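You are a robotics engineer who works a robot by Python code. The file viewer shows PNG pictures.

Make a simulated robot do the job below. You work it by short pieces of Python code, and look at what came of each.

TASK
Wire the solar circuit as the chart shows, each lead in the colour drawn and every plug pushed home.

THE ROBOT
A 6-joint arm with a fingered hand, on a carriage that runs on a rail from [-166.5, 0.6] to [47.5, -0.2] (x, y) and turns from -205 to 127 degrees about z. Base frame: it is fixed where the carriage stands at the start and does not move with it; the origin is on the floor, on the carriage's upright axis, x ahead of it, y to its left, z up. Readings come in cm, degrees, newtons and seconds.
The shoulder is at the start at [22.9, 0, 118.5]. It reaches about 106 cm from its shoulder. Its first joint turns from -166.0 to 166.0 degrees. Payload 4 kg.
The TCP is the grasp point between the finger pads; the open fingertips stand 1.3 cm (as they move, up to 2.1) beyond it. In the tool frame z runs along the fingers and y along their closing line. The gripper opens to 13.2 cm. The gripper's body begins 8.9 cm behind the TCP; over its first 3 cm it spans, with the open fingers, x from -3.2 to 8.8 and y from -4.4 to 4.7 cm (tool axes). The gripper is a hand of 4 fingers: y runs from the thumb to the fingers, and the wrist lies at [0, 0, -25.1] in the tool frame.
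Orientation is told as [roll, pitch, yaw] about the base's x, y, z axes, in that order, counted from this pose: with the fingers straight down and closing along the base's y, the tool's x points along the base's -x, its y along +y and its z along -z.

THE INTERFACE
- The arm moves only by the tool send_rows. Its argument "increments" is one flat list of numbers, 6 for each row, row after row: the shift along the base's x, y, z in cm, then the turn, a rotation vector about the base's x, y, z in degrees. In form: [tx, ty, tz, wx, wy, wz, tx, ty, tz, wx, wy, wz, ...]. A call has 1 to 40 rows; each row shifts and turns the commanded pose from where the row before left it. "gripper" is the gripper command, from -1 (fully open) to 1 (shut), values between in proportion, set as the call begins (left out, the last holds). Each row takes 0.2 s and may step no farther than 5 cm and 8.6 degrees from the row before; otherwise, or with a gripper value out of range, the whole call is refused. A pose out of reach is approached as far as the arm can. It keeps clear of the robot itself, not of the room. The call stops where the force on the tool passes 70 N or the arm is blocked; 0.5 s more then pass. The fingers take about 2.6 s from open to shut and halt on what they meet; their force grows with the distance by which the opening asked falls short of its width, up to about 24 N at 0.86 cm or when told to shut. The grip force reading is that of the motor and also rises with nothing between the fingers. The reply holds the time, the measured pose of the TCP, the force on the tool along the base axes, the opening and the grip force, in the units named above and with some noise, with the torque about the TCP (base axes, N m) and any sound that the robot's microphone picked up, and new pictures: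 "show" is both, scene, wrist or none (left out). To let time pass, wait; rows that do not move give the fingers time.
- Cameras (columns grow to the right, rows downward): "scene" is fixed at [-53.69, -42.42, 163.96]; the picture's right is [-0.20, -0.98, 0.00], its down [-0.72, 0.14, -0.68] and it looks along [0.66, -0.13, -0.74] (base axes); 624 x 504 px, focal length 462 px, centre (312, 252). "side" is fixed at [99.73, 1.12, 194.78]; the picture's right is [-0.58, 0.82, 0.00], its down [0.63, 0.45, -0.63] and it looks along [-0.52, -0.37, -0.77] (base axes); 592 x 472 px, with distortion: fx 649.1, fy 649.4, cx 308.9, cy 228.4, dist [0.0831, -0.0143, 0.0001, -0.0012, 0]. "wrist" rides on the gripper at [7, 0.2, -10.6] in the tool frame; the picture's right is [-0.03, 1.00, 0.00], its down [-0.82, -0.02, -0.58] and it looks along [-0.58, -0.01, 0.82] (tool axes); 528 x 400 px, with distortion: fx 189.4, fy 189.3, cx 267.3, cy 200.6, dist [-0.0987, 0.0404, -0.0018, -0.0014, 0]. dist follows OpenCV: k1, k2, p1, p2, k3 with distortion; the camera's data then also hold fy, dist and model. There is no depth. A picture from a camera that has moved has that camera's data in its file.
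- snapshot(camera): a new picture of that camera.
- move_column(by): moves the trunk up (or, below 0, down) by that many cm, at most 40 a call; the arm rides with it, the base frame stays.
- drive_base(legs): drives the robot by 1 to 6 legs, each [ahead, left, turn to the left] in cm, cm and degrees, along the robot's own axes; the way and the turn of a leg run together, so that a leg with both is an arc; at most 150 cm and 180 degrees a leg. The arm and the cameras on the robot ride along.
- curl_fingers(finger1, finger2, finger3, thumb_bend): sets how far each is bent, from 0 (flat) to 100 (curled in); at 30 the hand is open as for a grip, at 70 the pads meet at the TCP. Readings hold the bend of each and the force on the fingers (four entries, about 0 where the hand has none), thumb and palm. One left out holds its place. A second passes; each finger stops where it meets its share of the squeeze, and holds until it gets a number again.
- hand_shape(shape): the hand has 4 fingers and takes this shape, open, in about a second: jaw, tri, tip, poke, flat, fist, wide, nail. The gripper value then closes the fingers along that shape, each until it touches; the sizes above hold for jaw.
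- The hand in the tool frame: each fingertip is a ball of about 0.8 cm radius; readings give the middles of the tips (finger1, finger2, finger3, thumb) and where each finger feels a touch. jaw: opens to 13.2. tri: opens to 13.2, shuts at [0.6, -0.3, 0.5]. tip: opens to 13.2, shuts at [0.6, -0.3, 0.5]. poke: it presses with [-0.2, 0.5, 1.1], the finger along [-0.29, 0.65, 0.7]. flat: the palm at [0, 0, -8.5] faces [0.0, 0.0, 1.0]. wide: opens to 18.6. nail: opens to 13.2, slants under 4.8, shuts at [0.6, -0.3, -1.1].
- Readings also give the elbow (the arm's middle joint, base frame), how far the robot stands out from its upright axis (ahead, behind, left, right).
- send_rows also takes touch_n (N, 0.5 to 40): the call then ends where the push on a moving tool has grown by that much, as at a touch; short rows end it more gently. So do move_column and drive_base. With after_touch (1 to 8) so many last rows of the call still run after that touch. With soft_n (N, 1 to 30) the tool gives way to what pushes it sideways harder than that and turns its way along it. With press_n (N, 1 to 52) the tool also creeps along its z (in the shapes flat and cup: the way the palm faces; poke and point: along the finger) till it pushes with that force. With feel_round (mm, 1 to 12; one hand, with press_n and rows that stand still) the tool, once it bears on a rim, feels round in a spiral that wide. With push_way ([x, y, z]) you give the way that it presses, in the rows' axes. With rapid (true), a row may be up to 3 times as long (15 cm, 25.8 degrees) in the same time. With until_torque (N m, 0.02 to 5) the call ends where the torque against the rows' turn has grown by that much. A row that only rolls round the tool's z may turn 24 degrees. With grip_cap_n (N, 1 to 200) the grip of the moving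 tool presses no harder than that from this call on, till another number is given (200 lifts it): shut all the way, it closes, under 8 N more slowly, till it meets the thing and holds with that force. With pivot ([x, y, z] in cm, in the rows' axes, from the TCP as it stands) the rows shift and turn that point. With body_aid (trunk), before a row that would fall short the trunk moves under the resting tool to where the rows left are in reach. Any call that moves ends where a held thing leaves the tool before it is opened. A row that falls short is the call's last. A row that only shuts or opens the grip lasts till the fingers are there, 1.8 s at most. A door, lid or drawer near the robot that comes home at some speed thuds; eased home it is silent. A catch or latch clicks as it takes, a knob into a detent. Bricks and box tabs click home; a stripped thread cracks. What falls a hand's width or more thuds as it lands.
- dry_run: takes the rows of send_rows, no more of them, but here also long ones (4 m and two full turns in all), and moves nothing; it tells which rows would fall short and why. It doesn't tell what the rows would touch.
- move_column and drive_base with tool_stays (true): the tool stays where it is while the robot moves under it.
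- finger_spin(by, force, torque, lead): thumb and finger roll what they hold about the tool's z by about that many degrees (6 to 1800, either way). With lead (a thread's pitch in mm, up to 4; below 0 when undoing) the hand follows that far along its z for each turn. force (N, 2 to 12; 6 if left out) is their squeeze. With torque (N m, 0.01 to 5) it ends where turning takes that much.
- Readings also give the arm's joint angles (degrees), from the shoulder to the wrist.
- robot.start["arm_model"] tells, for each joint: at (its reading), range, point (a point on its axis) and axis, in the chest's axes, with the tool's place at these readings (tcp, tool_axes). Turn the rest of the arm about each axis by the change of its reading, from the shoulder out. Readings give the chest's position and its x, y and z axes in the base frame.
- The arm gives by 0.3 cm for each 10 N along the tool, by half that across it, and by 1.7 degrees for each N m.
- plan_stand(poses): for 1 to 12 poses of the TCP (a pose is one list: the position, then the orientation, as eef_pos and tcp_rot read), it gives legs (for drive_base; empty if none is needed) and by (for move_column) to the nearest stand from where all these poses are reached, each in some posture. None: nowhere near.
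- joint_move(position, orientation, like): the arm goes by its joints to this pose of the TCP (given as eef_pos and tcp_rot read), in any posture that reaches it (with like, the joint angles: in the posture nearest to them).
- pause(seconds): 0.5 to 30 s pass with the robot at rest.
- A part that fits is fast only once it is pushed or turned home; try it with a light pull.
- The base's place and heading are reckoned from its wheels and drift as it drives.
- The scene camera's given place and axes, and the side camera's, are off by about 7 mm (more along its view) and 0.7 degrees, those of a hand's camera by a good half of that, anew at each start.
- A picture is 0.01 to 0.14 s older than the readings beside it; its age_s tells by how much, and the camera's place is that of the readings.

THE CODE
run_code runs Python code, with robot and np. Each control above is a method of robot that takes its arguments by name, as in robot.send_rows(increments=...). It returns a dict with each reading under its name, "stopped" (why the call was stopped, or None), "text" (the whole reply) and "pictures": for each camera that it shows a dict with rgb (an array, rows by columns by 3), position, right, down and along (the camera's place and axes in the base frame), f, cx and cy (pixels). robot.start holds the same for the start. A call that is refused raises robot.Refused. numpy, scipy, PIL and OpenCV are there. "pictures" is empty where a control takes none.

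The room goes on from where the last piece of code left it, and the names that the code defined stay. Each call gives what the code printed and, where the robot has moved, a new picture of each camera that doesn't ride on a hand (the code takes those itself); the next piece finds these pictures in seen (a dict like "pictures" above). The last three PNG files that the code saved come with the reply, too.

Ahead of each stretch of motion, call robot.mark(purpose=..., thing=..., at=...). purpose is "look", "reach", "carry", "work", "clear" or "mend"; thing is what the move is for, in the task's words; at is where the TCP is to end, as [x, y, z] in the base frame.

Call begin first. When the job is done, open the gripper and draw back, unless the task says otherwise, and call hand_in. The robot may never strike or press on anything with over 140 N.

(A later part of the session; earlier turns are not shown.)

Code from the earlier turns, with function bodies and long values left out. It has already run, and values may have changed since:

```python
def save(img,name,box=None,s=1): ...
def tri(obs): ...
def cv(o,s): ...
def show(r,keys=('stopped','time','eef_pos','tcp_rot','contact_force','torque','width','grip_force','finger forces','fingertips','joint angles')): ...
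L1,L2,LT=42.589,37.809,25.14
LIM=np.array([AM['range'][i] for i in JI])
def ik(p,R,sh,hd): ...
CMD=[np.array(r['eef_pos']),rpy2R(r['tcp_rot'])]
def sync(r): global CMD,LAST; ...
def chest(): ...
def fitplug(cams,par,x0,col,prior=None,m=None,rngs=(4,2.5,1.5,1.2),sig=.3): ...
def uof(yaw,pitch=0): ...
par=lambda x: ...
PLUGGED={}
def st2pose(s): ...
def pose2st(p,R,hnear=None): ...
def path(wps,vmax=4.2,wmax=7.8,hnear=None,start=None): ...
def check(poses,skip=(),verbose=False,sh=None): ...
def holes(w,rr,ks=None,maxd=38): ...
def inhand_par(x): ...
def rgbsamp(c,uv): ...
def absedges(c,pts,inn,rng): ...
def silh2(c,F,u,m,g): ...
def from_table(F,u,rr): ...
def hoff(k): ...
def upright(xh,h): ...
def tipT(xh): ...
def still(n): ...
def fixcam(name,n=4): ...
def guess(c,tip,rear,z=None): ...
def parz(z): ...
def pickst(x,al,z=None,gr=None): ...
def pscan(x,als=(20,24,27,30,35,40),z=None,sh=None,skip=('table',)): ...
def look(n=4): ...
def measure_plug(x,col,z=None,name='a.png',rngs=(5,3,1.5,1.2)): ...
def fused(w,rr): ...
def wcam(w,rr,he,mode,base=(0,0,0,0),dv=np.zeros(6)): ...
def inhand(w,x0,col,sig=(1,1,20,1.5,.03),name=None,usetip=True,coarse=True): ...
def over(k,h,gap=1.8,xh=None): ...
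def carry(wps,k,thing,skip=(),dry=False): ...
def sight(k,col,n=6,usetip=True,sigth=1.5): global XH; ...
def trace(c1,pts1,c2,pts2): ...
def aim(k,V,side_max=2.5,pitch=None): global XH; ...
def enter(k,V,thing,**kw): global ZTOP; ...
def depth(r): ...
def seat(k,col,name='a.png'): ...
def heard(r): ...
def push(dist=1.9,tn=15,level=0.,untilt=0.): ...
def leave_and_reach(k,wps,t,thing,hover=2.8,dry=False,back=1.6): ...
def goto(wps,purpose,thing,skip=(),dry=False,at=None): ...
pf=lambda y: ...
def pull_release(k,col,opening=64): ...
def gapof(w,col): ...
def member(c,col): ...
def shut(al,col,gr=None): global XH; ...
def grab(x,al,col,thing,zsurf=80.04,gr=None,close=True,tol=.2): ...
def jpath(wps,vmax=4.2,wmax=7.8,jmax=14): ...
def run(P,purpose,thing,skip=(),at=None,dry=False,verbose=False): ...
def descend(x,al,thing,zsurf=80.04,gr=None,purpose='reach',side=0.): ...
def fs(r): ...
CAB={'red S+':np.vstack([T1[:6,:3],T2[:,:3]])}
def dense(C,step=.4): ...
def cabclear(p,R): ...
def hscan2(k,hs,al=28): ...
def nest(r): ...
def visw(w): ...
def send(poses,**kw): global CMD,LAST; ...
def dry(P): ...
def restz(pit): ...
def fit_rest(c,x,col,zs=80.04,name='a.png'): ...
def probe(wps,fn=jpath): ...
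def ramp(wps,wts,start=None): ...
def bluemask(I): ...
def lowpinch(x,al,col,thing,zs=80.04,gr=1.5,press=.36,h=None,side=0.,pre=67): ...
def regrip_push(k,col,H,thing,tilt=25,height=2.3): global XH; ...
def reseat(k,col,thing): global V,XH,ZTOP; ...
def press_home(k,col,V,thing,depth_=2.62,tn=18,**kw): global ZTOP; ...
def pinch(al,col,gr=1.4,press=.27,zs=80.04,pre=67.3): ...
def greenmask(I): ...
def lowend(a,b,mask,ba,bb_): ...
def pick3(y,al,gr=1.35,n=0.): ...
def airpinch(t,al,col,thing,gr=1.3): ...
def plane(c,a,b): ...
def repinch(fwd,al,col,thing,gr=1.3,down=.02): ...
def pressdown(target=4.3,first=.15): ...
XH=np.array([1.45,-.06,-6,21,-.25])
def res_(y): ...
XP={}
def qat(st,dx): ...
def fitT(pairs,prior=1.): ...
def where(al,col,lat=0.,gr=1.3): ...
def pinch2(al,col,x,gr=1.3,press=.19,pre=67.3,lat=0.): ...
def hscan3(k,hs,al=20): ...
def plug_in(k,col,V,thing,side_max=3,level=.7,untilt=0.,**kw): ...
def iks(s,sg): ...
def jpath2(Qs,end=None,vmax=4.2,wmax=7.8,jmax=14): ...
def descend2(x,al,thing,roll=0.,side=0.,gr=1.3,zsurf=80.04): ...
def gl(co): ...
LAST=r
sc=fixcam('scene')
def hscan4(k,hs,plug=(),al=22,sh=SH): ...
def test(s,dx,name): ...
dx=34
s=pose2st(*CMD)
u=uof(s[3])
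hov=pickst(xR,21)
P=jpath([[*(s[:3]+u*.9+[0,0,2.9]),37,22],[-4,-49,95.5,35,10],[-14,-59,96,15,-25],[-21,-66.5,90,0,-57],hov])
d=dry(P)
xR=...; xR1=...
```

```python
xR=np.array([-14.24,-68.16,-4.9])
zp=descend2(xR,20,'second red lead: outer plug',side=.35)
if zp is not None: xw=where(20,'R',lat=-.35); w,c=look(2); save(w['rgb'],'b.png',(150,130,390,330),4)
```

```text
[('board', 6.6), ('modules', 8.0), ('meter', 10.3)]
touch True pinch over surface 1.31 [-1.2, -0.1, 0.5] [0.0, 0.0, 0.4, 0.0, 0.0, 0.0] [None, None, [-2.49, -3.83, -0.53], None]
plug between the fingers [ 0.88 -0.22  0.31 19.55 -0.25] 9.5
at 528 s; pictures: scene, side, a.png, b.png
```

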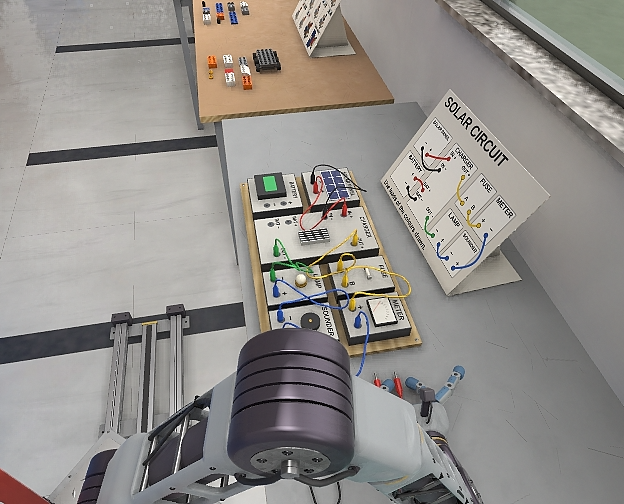

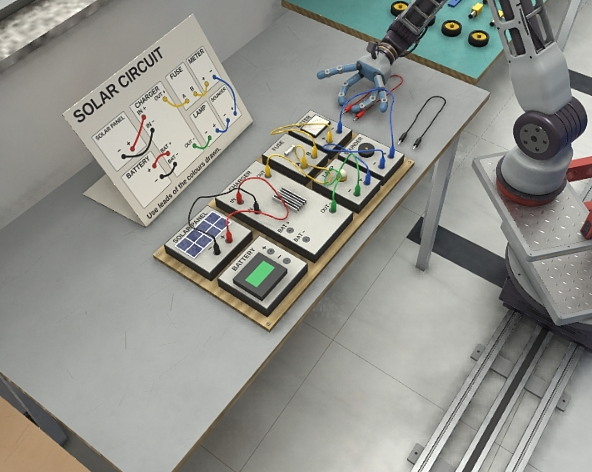

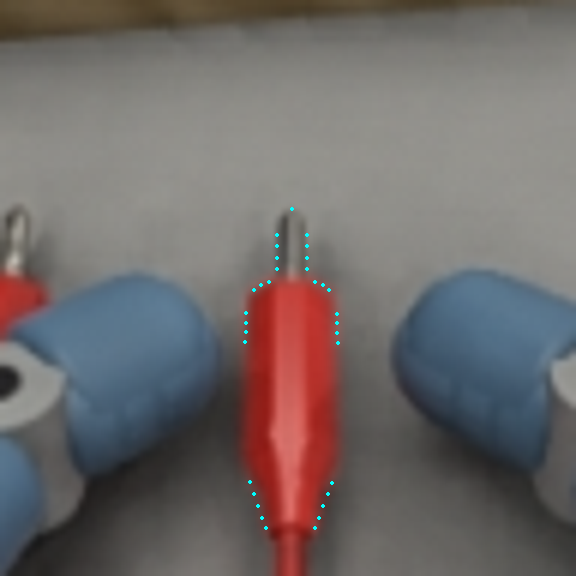

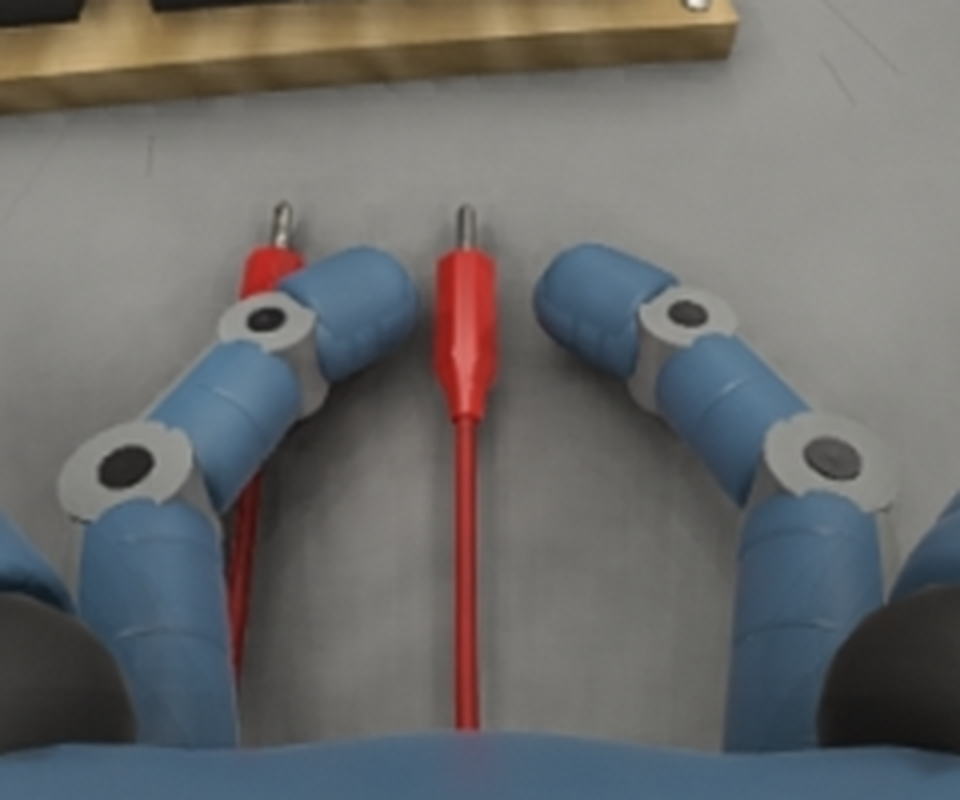

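```python
s=pose2st(*CMD); ey=CMD[1][:,1].copy(); ey[2]=0
W=[(.3,-.02),(.55,-.12),(.72,-.25),(.72,-.38),(.68,-.5),(.66,-.62),(.66,-.72),(.66,-.72)]
r=send([(CMD[0]+ey*a_+[0,0,z_],CMD[1]) for a_,z_ in W],touch_n=1.8); print(r['stopped'] is not None,fs(r))
w,c=look(2); print(pose2st(*w['fz'])); xw=where(20,'R',lat=-.35); save(w['rgb'],'b.png',(150,130,390,330),4)
```

```text
True (530.4, [-0.7, 0.4, 1.0], [0.9, 0.9], [[-1.74, 1.79, 0.62], [-1.78, -1.79, 0.58]], [[-2.32, 1.68, 1.26], [-2.36, -1.74, 1.24]], [64.0, 64.0])
[-15.65 -68.88  80.85  -5.15 -69.89]
plug between the fingers [ 1.31 -0.34  2.91 19.72 -0.25] 11.0
at 530 s; pictures: scene, side, a.png, b.png
```

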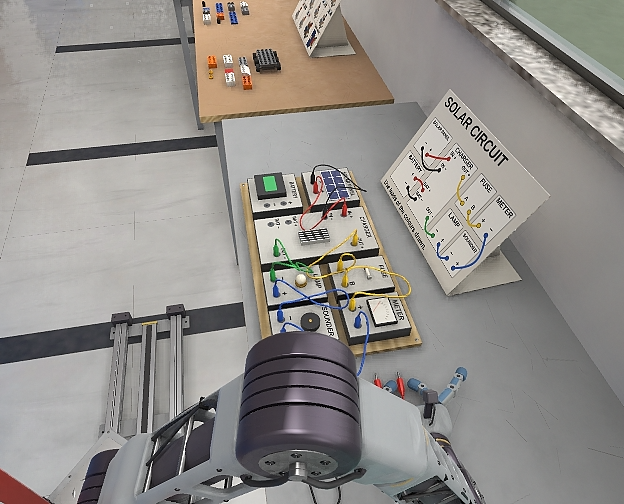

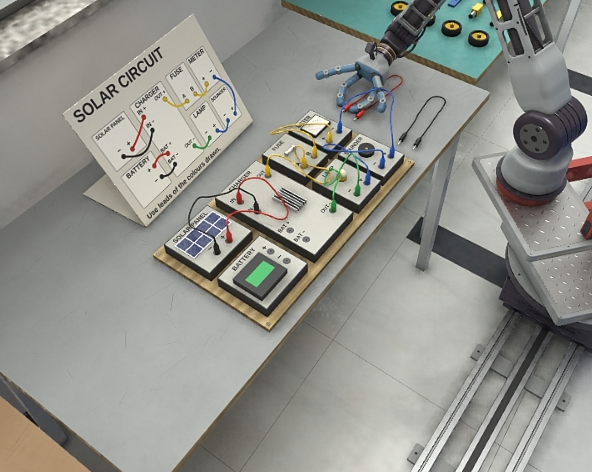

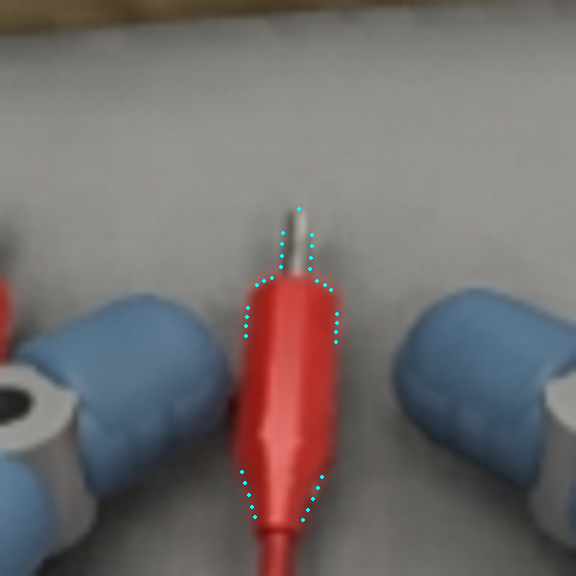

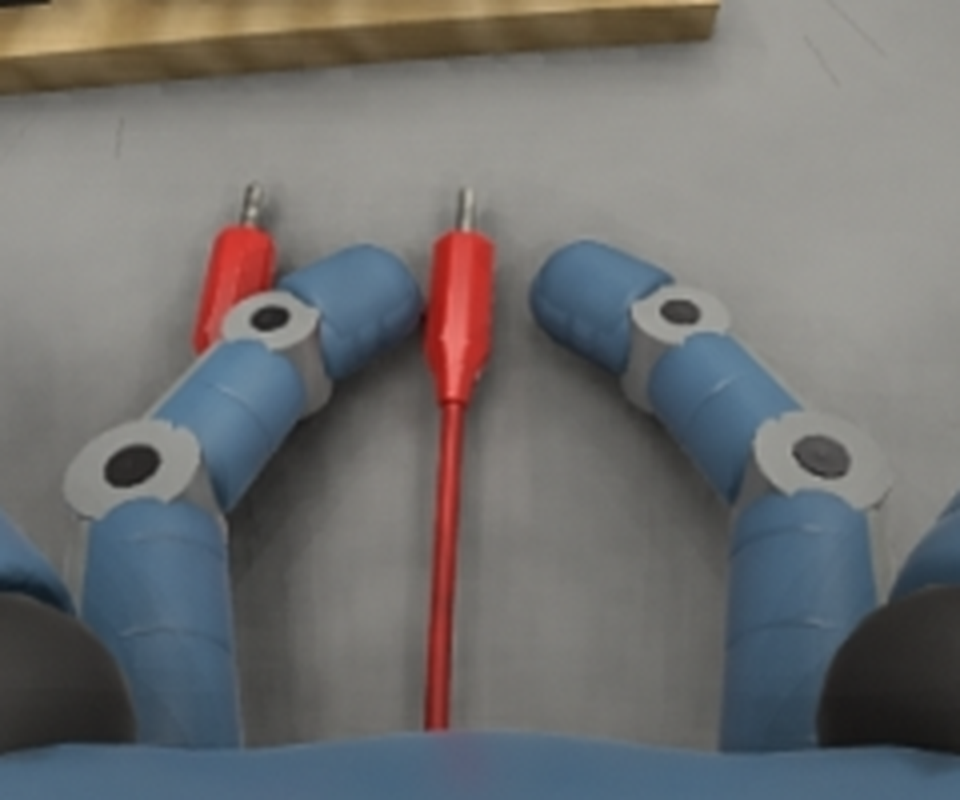

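```python
def pinch3(al,col,x,gr=1.3,up=.12,press=.17,pre=67.2):
    s=pose2st(*CMD); fwd=float(np.clip(x[0]-gr,-.4,.45)); fwd=fwd if abs(fwd)>.1 else 0.
    p=CMD[0]+uof(s[3])*fwd
    r=send([(CMD[0]+[0,0,up],CMD[1])]*(1 if fwd else 0)+[(p+[0,0,up],CMD[1])]*2)
    c0=[CMD[0].copy(),CMD[1].copy()]; r=robot.curl_fingers(finger2=pre,finger3=pre); globals()['LAST']=r; print('light',fs(r))
    if abs(r['fingertips'][1][1]+r['fingertips'][2][1])>.5: print('LOPSIDED'); return False
    d=press+up; r=send([(c0[0]-[0,0,d*i/2],c0[1]) for i in (1,2,2,2)])
    if r['stopped']: print(r['stopped']); return False
    f=r['mean force'][2]; print('pressed',r['mean force'],fs(r))
    if f<2.4:
        r=send([(CMD[0]-[0,0,float(np.clip((4.2-f)/30,.05,.13))],CMD[1])]*3); print('pressed',r.get('mean force'),fs(r))
    XH[3]=al; ok=shut(al,col,gr); print(fs(LAST),nest(LAST)); XH[4]=-.22; return ok
ok=pinch3(20,'R',xw); print(ok)
```

```text
light (532.3, [-0.6, -0.4, 0.2], [0.1, 0.1], [[-1.74, 1.4, 0.52], [-1.83, -1.35, 0.47]], [None, None], [67.0, 67.0])
pressed [-1.68, -0.28, 7.45] (533.5, [-1.0, -1.2, 6.6], [2.9, 5.5], [[-1.74, 1.38, 0.64], [-1.78, -1.26, 0.64]], [[-2.18, 0.98, 1.24], [-2.3, -1.15, 1.43]], [67.0, 67.0])
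[0.0, 9.2, 8.4, 0.0, 0.1, 0.1] [[-1.81, 1.16, 0.54], [-1.81, -1.22, 0.57]] [None, [-1.98, 0.68, 0.83], [-2.06, -0.83, 0.8], None]
in hand [ 1.3  -0.09  2.33 19.97 -0.25] 9.8
(534.6, [1.2, 0.2, 7.1], [9.2, 8.4], [[-1.81, 1.16, 0.54], [-1.81, -1.22, 0.57]], [[-1.98, 0.68, 0.83], [-2.06, -0.83, 0.8]], [68.0, 68.0]) (-0.78, 2.38)
True
at 535 s; pictures: scene, side, a.png
```

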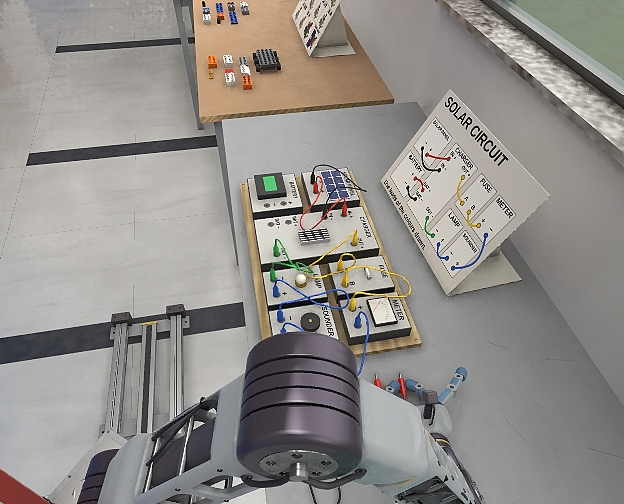

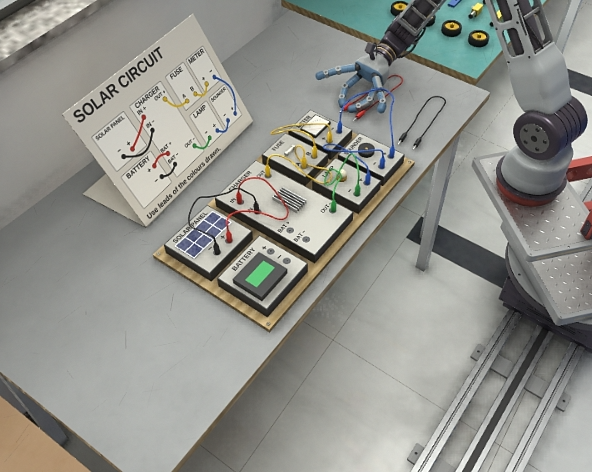

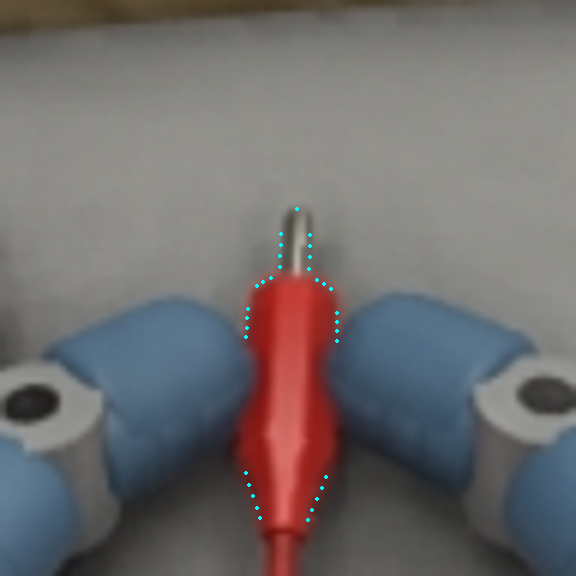

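```python
P=jpath([[-18.3,-69.8,84,-4,-64],[-20.5,-70.5,93.5,8,-27],[-20.5,-70,105,42,10],[-19,-68.5,118,88,20],[-18,-68,128.5,120,22]],vmax=3.8)
print([min((v[0],k) for k,v in cabclear(*p).items()) for p in P[:8]]); d=dry(P); print(d)
if d==['every row is in reach'] and run(P,'carry','second red lead: lift it clear',skip=('table',)):
    print(nest(LAST)); w,c=look(2); x2,cost,im=inhand(w,XH,'R',sig=(1,1,20,2.5,.03),name='a.png'); print(x2,cost)
    sc=fixcam('scene',2); sd=fixcam('side',2); save(sc['rgb'],'b.png',(250,150,560,504),3); save(sd['rgb'],'c.png',(250,0,480,200),4)
```

```text
[(2.4, 'b2'), (1.0, 'b2'), (1.6, 'b2'), (2.8, 'b2'), (4.0, 'b2'), (5.2, 'b2'), (6.2, 'b2'), (7.2, 'b2')]
['every row is in reach']
rows 25 margin 18.0 max step 9.0 min|J5| 73.0 end [  40    3   59    8   97 -109] [('board', 8.7), ('modules', 9.3), ('plug M-', 12.2)]
{'time': 540.1, 'stopped': None, 'contact_force': [-0.2, 0.7, -1.1], 'grip_force': 5.9, 'joint angles': [40.8, 3.1, 0.0, 59.9, 7.8, 96.2, -109.1]}
(0.01, 2.38)
[ 1.29 -0.07  1.74 23.44 -0.22] 7.047159819798075
at 544 s; pictures: scene, side, a.png, b.png, c.png
```

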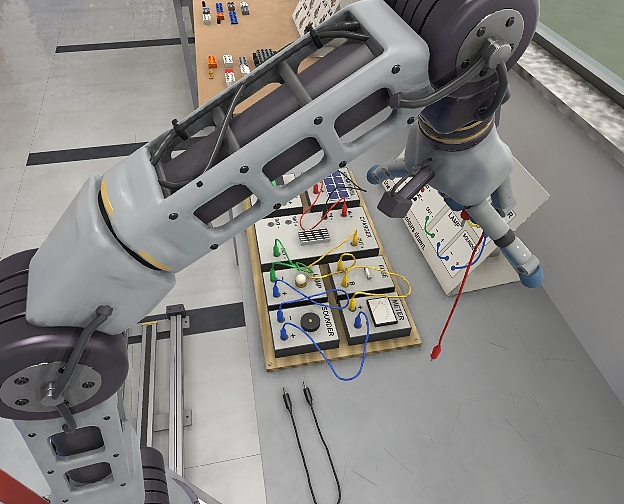

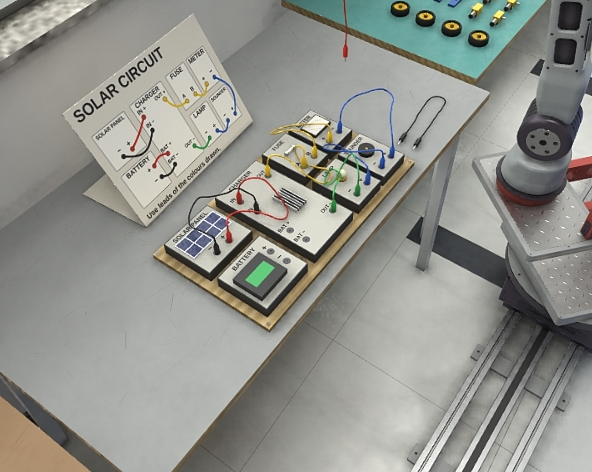

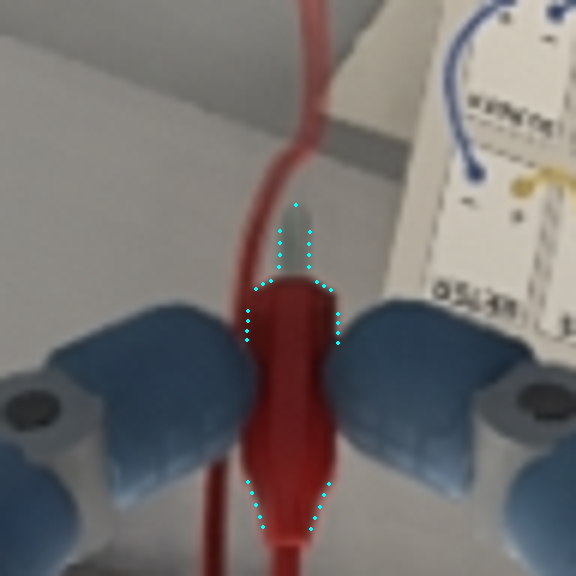

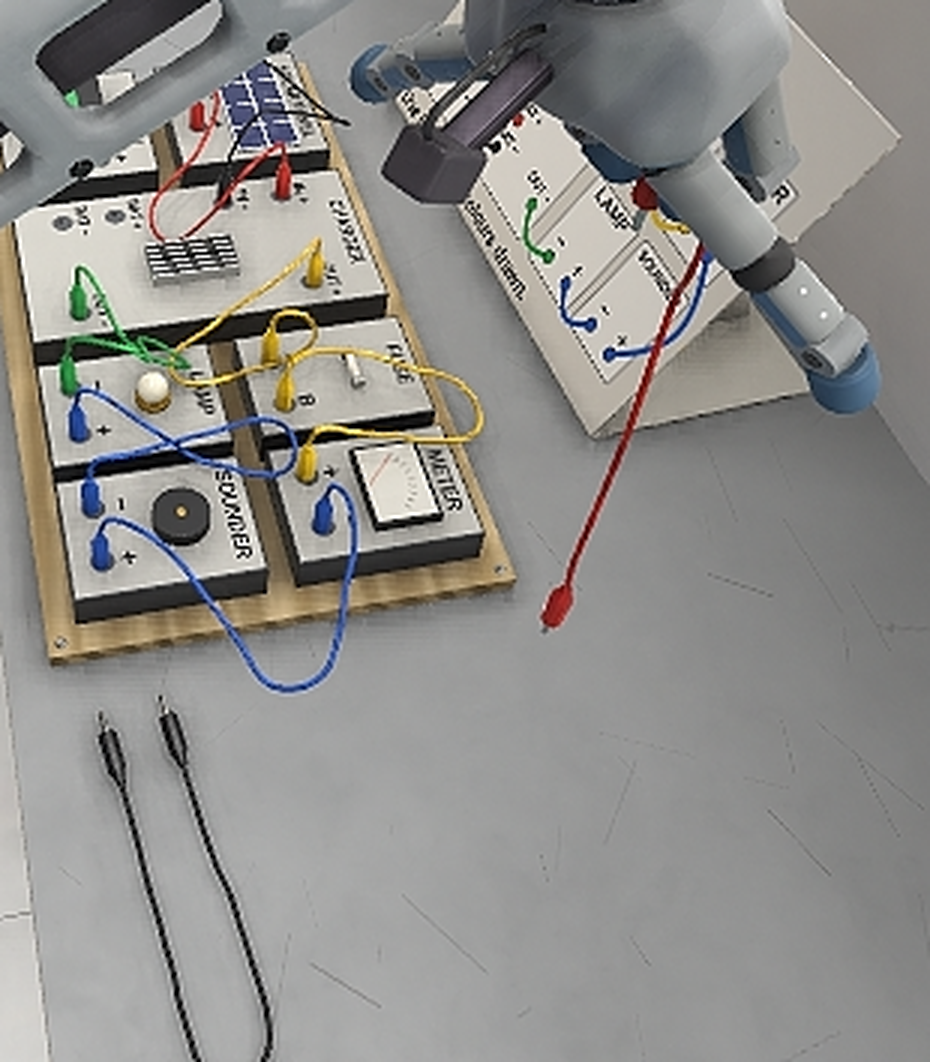

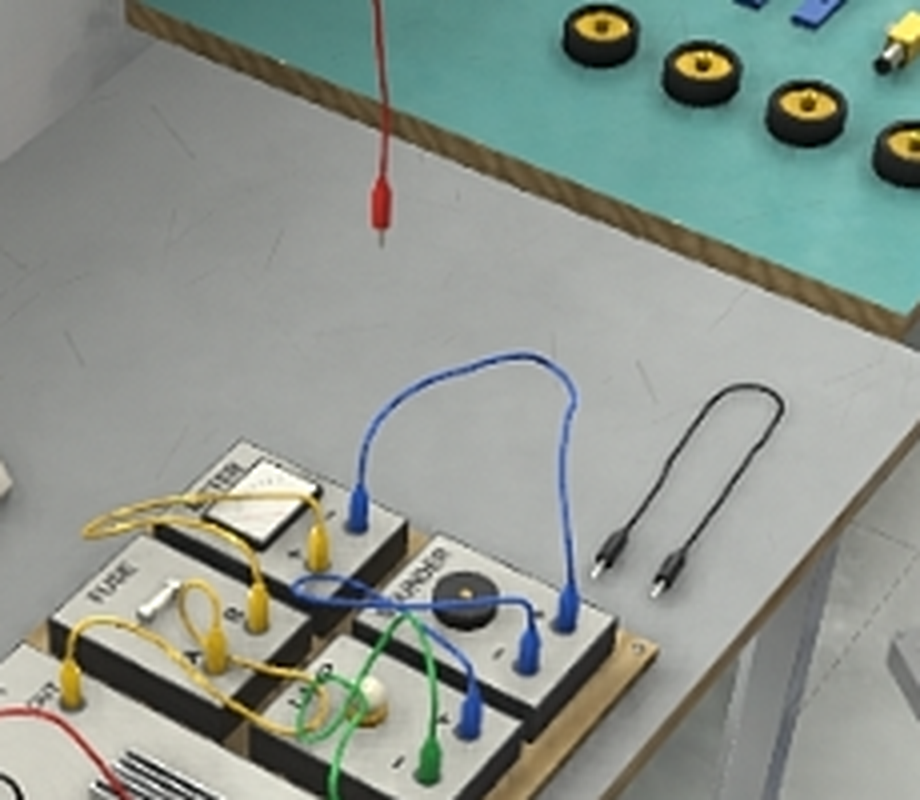

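```python
tip,er=tri([(sc,cv((250,150),3)(543,632)),(sd,cv((250,0),4)(381,245))]); print(tip,er,tip-pose2st(*CMD)[:3])
XH=x2.copy()
if tip[2]>93:
    hd=np.radians(LAST['robot x, y, heading'][2]); dd_=32
    robot.mark(purpose='carry',thing='second red lead: to the battery end',at=list(map(float,CMD[0]+[dd_,0,0])))
    r=robot.drive_base(legs=[[dd_*np.cos(hd),-dd_*np.sin(hd),0]]); sync(r); show(r,('time','stopped','robot x, y, heading','chest position','grip_force')); print(pose2st(*CMD),nest(r))
```

```text
[-17.77 -71.39  92.79] [0.038873881590391235, 0.03887388159034049] [  0.23  -3.39 -35.71]
at 544 s; pictures: none, as the robot has not moved
```

```python
hd=np.radians(LAST['robot x, y, heading'][2]); dd_=32
robot.mark(purpose='carry',thing='second red lead: to the battery end',at=list(map(float,CMD[0]+[dd_,0,0])))
r=robot.drive_base(legs=[[dd_*np.cos(hd),-dd_*np.sin(hd),0]]); sync(r); show(r,('time','stopped','robot x, y, heading','chest position','grip_force')); print(pose2st(*CMD),nest(r))
```

```text
{'time': 545.8, 'stopped': None, 'robot x, y, heading': [-21.01, 0.36, -40.8], 'chest position': [3.03, -20.8, 88.53], 'grip_force': 6.1}
[ 14.17 -68.12 128.14 119.76  22.1 ] (0.01, 2.38)
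at 546 s; pictures: scene, side
```

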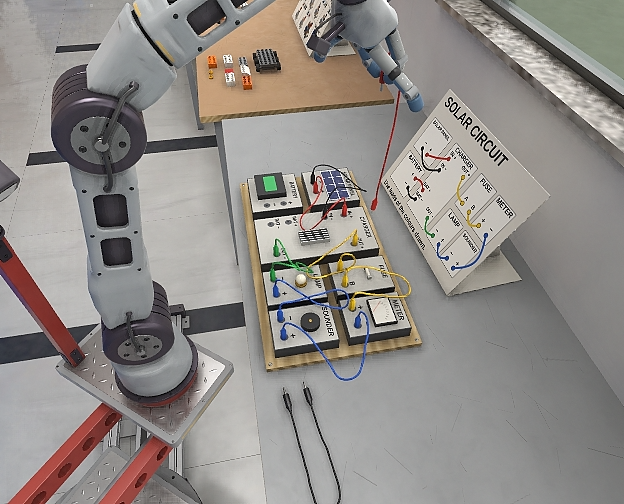

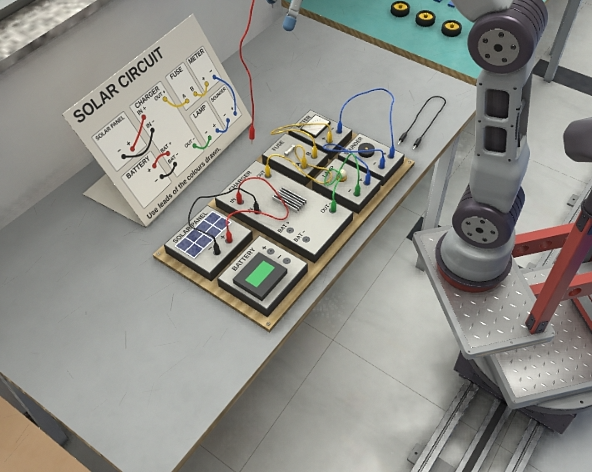

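```python
wts=[.5,1.5,2.5,3.5,4.5,5.5,6,6,6,6,6,6,5.5,4.5,3.5,2.5,1.5,.5]
P=ramp([[30,-68.3,128.2,127,24],[44,-68.3,127.3,135,26],[55,-68.4,122,142,27],[59.7,-68.5,117,145,27]],wts)
print(max(np.linalg.norm(np.diff([p for p,_ in P],axis=0),axis=1))); d=dry(P); print(d)
if d==['every row is in reach'] and run(P,'carry','second red lead: to the battery end'):
    print(nest(LAST)); sc=fixcam('scene',2); sd=fixcam('side',2); save(sc['rgb'],'b.png',(230,60,430,230),5); save(sd['rgb'],'c.png',(0,100,300,400),3)
```

```text
4.151297299365547
['every row is in reach']
rows 18 margin 17.0 max step 7.0 min|J5| 86.0 end [  0  35  32   3  86 -96] [('chart', 25.7), ('plug S-', 29.9), ('plug S+', 31.1)]
{'time': 553.7, 'stopped': None, 'contact_force': [0.6, 0.7, -0.7], 'grip_force': 5.6, 'joint angles': [0.6, 35.0, 0.0, 32.6, 2.8, 85.5, -95.7]}
(-0.0, 2.38)
at 556 s; pictures: scene, side, b.png, c.png
```

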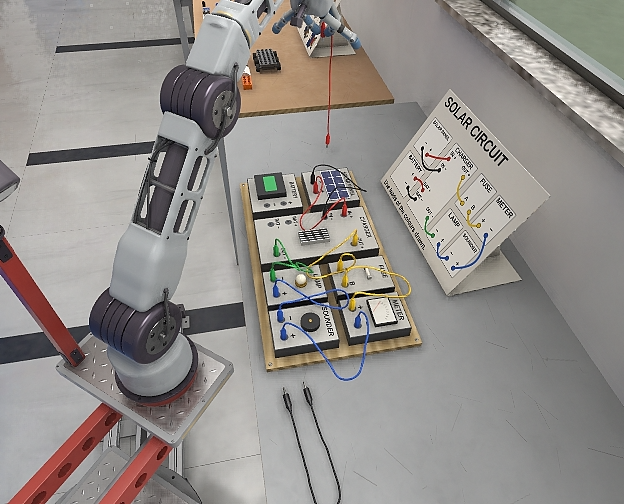

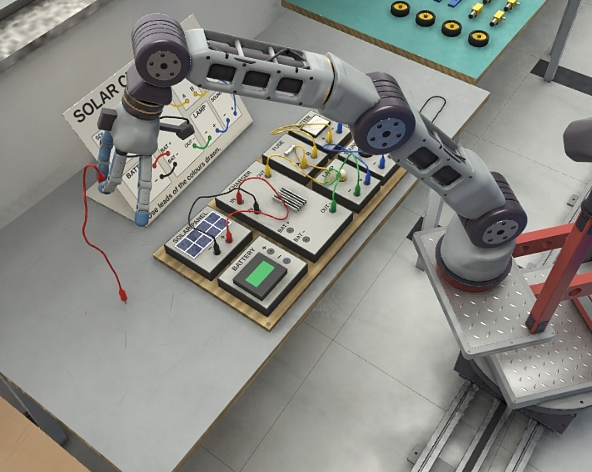

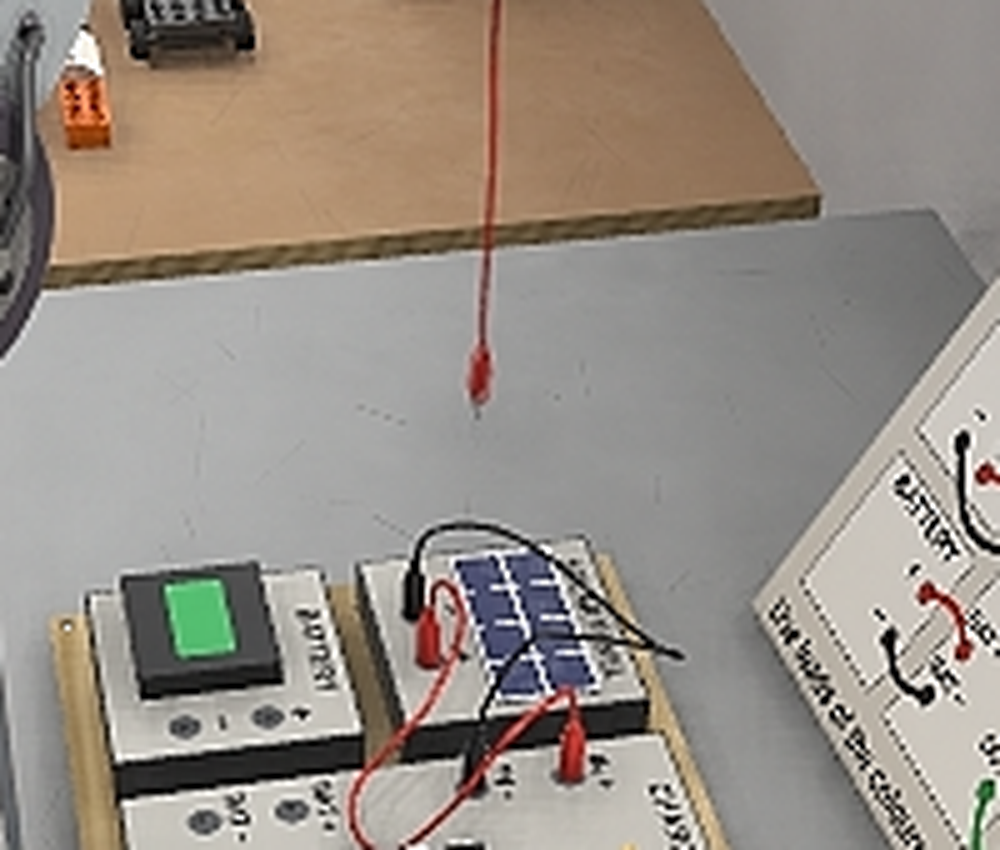

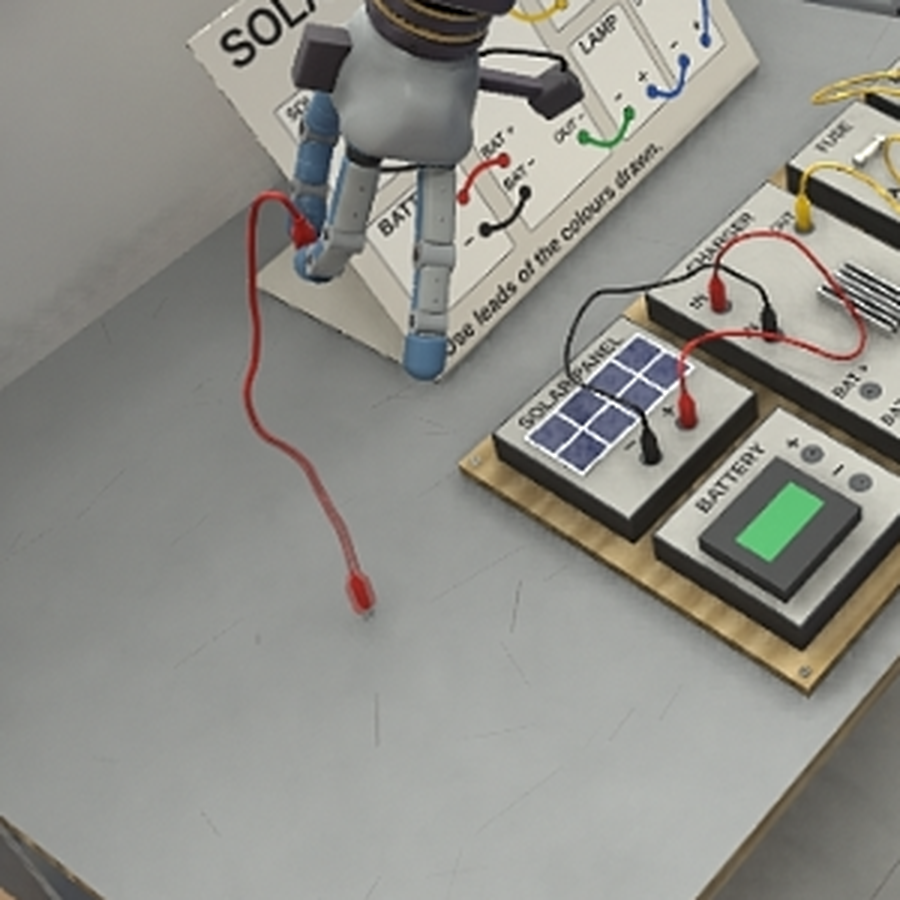

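```python
tip,er=tri([(sc,cv((230,60),5)(477,417)),(sd,cv((0,100),3)(368,618))]); print(tip,er,tip-pose2st(*CMD)[:3])
e=over('B+',152,1.5)
P=path([[60,-64,113,145,26],[60.3,-58,108.5,145,25],[59.3,-52,103.5,146,24],[54.2,-49,98.3,148,23.5],[45.2,-50.5,94,150,23.5],[37.7,-53.7,91.3,152,23.4],e],vmax=3.2)
d=dry(P); print(d,[min((v[0],k) for k,v in cabclear(*p).items()) for p in P[-5:]])
if abs(tip[2]-81)<1.5 and d==['every row is in reach'] and run(P,'carry','second red lead: plug to BATTERY plus',skip=('B+',)):
    print(nest(LAST)); V=sight('B+','R',n=2,sigth=2.5); sd=fixcam('side',2); save(sd['rgb'],'c.png',(50,150,330,400),3.5)
```

```text
[ 63.43 -71.25  82.22] [0.06459467658111742, 0.06459467658112399] [  3.73  -2.75 -34.78]
['every row is in reach'] [(6.2, 'red'), (4.7, 'red'), (3.7, 'black'), (2.4, 'black'), (1.9, 'red')]
rows 18 margin 19.0 max step 10.0 min|J5| 32.0 end [  10   -1  128   17   32 -126] [('plug IN-', 1.2), ('modules', 3.7), ('sink', 3.7)]
{'time': 561.8, 'stopped': None, 'contact_force': [0.4, -0.3, 0.0], 'grip_force': 6.5, 'joint angles': [10.3, -0.8, 0.0, 127.9, 16.9, 32.1, -125.5]}
(0.12, 2.38)
in hand [ 1.29 -0.07  1.74 23.44 -0.22] -> [ 1.27 -0.07  0.84 24.5  -0.23] 7.8 disc (array([-0.  ,  0.04,  0.  ]), 0.007, 0.838)
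hole [-0.15 -0.07  0.  ] 0.69 before [[-0.15, -0.05, 0.95, 36.25], [-0.17, -0.06, 0.96, 27.95], [-0.14, -0.08, 0.96, 24.63]]
at 562 s; pictures: scene, side, a.png, b.png, c.png
```

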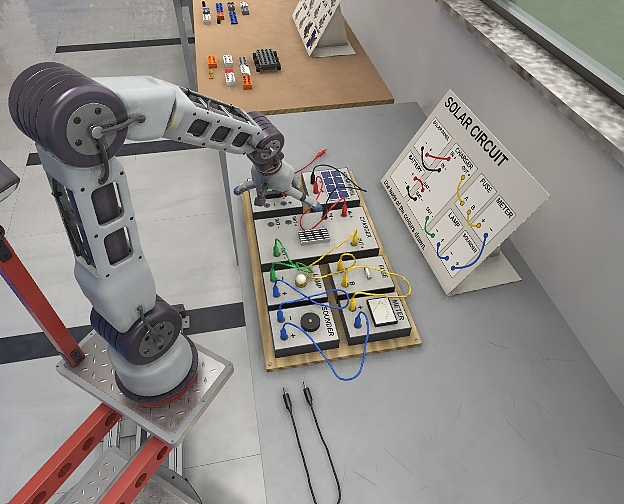

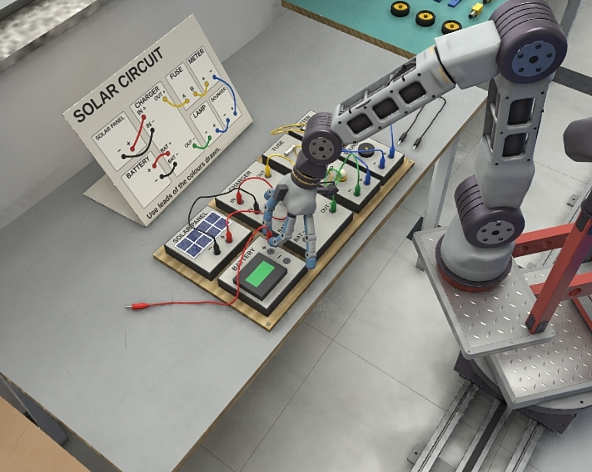

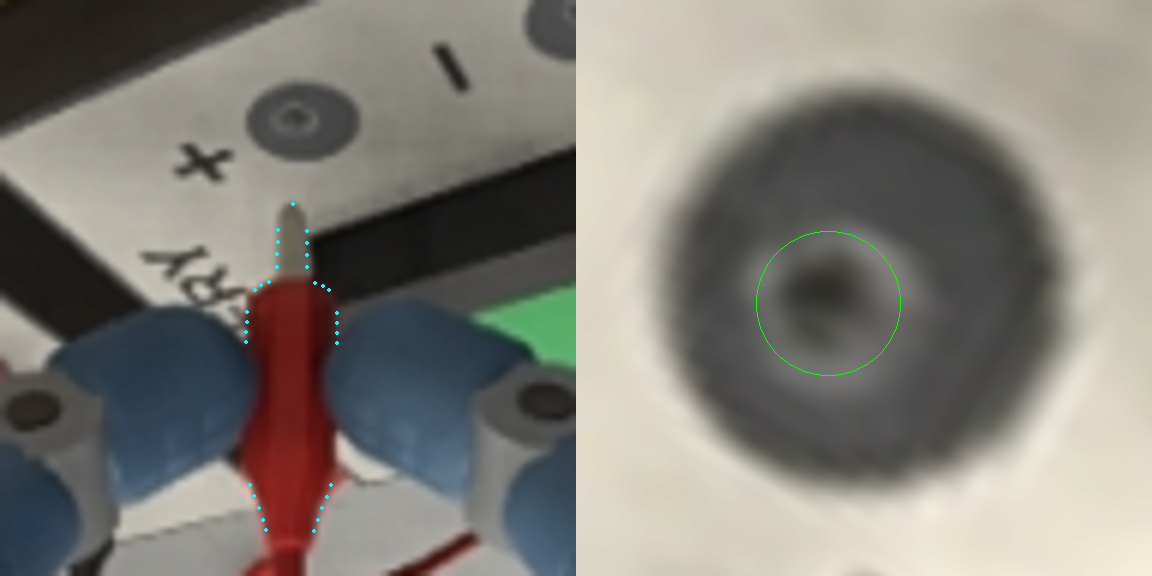

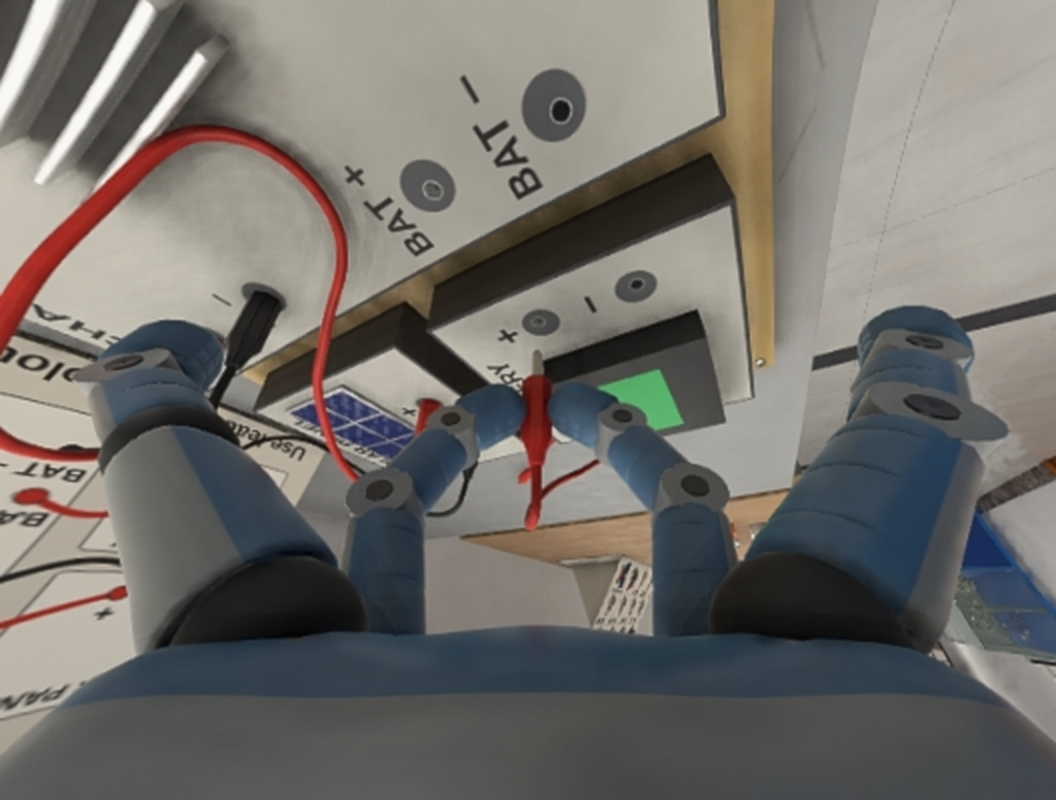

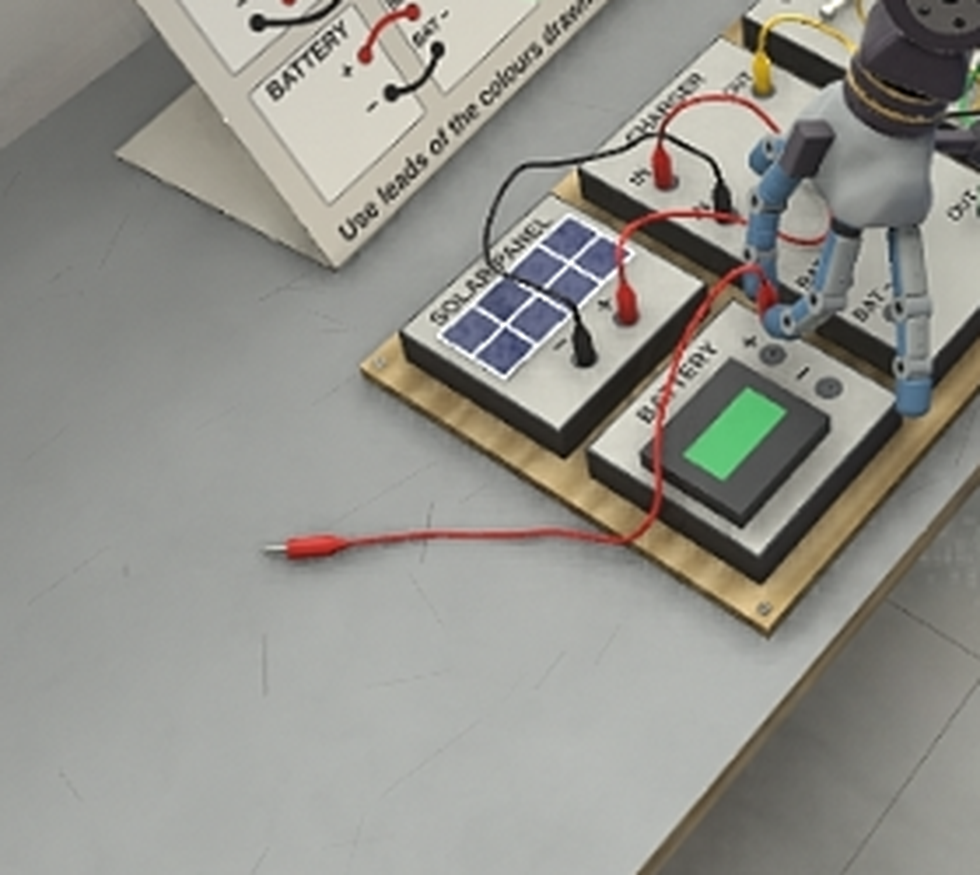

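```python
w=V['w']; holes(w,V['rr'],['B-','CB+','CB-'])
ok=plug_in('B+','R',V,'second red lead: plug into BATTERY plus'); print(ok,list(PLUGGED))
sc=fixcam('scene'); sd=fixcam('side'); save(sc['rgb'],'b.png',(240,120,380,230),7); save(sd['rgb'],'c.png',(100,200,320,350),4.5)
```

```text
shift [ 0.    0.1  -1.68] turn [-1.13 -0.4   0.01]
depth 0.7 stopped True F [0.4, 1.0, -1.8] fingers [0.1, 6.5, 6.2, 0.0, 0.0, 0.1] []
(564.5, [0.4, 1.0, -1.8], [6.5, 6.2], [[-1.81, 1.16, 0.54], [-1.81, -1.22, 0.57]], [[-1.79, 0.46, 0.49], [-1.75, -0.55, 0.49]], [68.0, 68.0])
depth 2.02 stopped False F [0.2, 2.0, 14.2] fingers [0.1, 12.0, 8.3, 0.0, 0.0, 0.1] ['heard: snap']
None
(566.5, [0.2, 2.0, 14.2], [12.0, 8.3], [[-1.77, 1.16, 0.44], [-1.75, -1.14, 0.42]], [[-1.8, 0.67, 0.48], [-1.77, -0.61, 0.41]], [69.0, 69.0])
in hand [ 0.91 -0.01  0.74 24.39 -0.23] body front [-0.09  0.01 -0.06]
pull [0.57, 0.22, -3.58] []
in hand [ 1.17 -0.03  0.51 24.53 -0.23] body front [-0.19 -0.07 -0.02]
released [0.1, 0.0, 0.0, 0.0, 0.0, 0.0]
True ['S+', 'IN+', 'S-', 'FA', 'O+', 'N-', 'L+', 'O-', 'L-', 'IN-', 'M+', 'FB', 'M-', 'N+', 'B+']
at 568 s; pictures: scene, side, a.png, b.png, c.png
```

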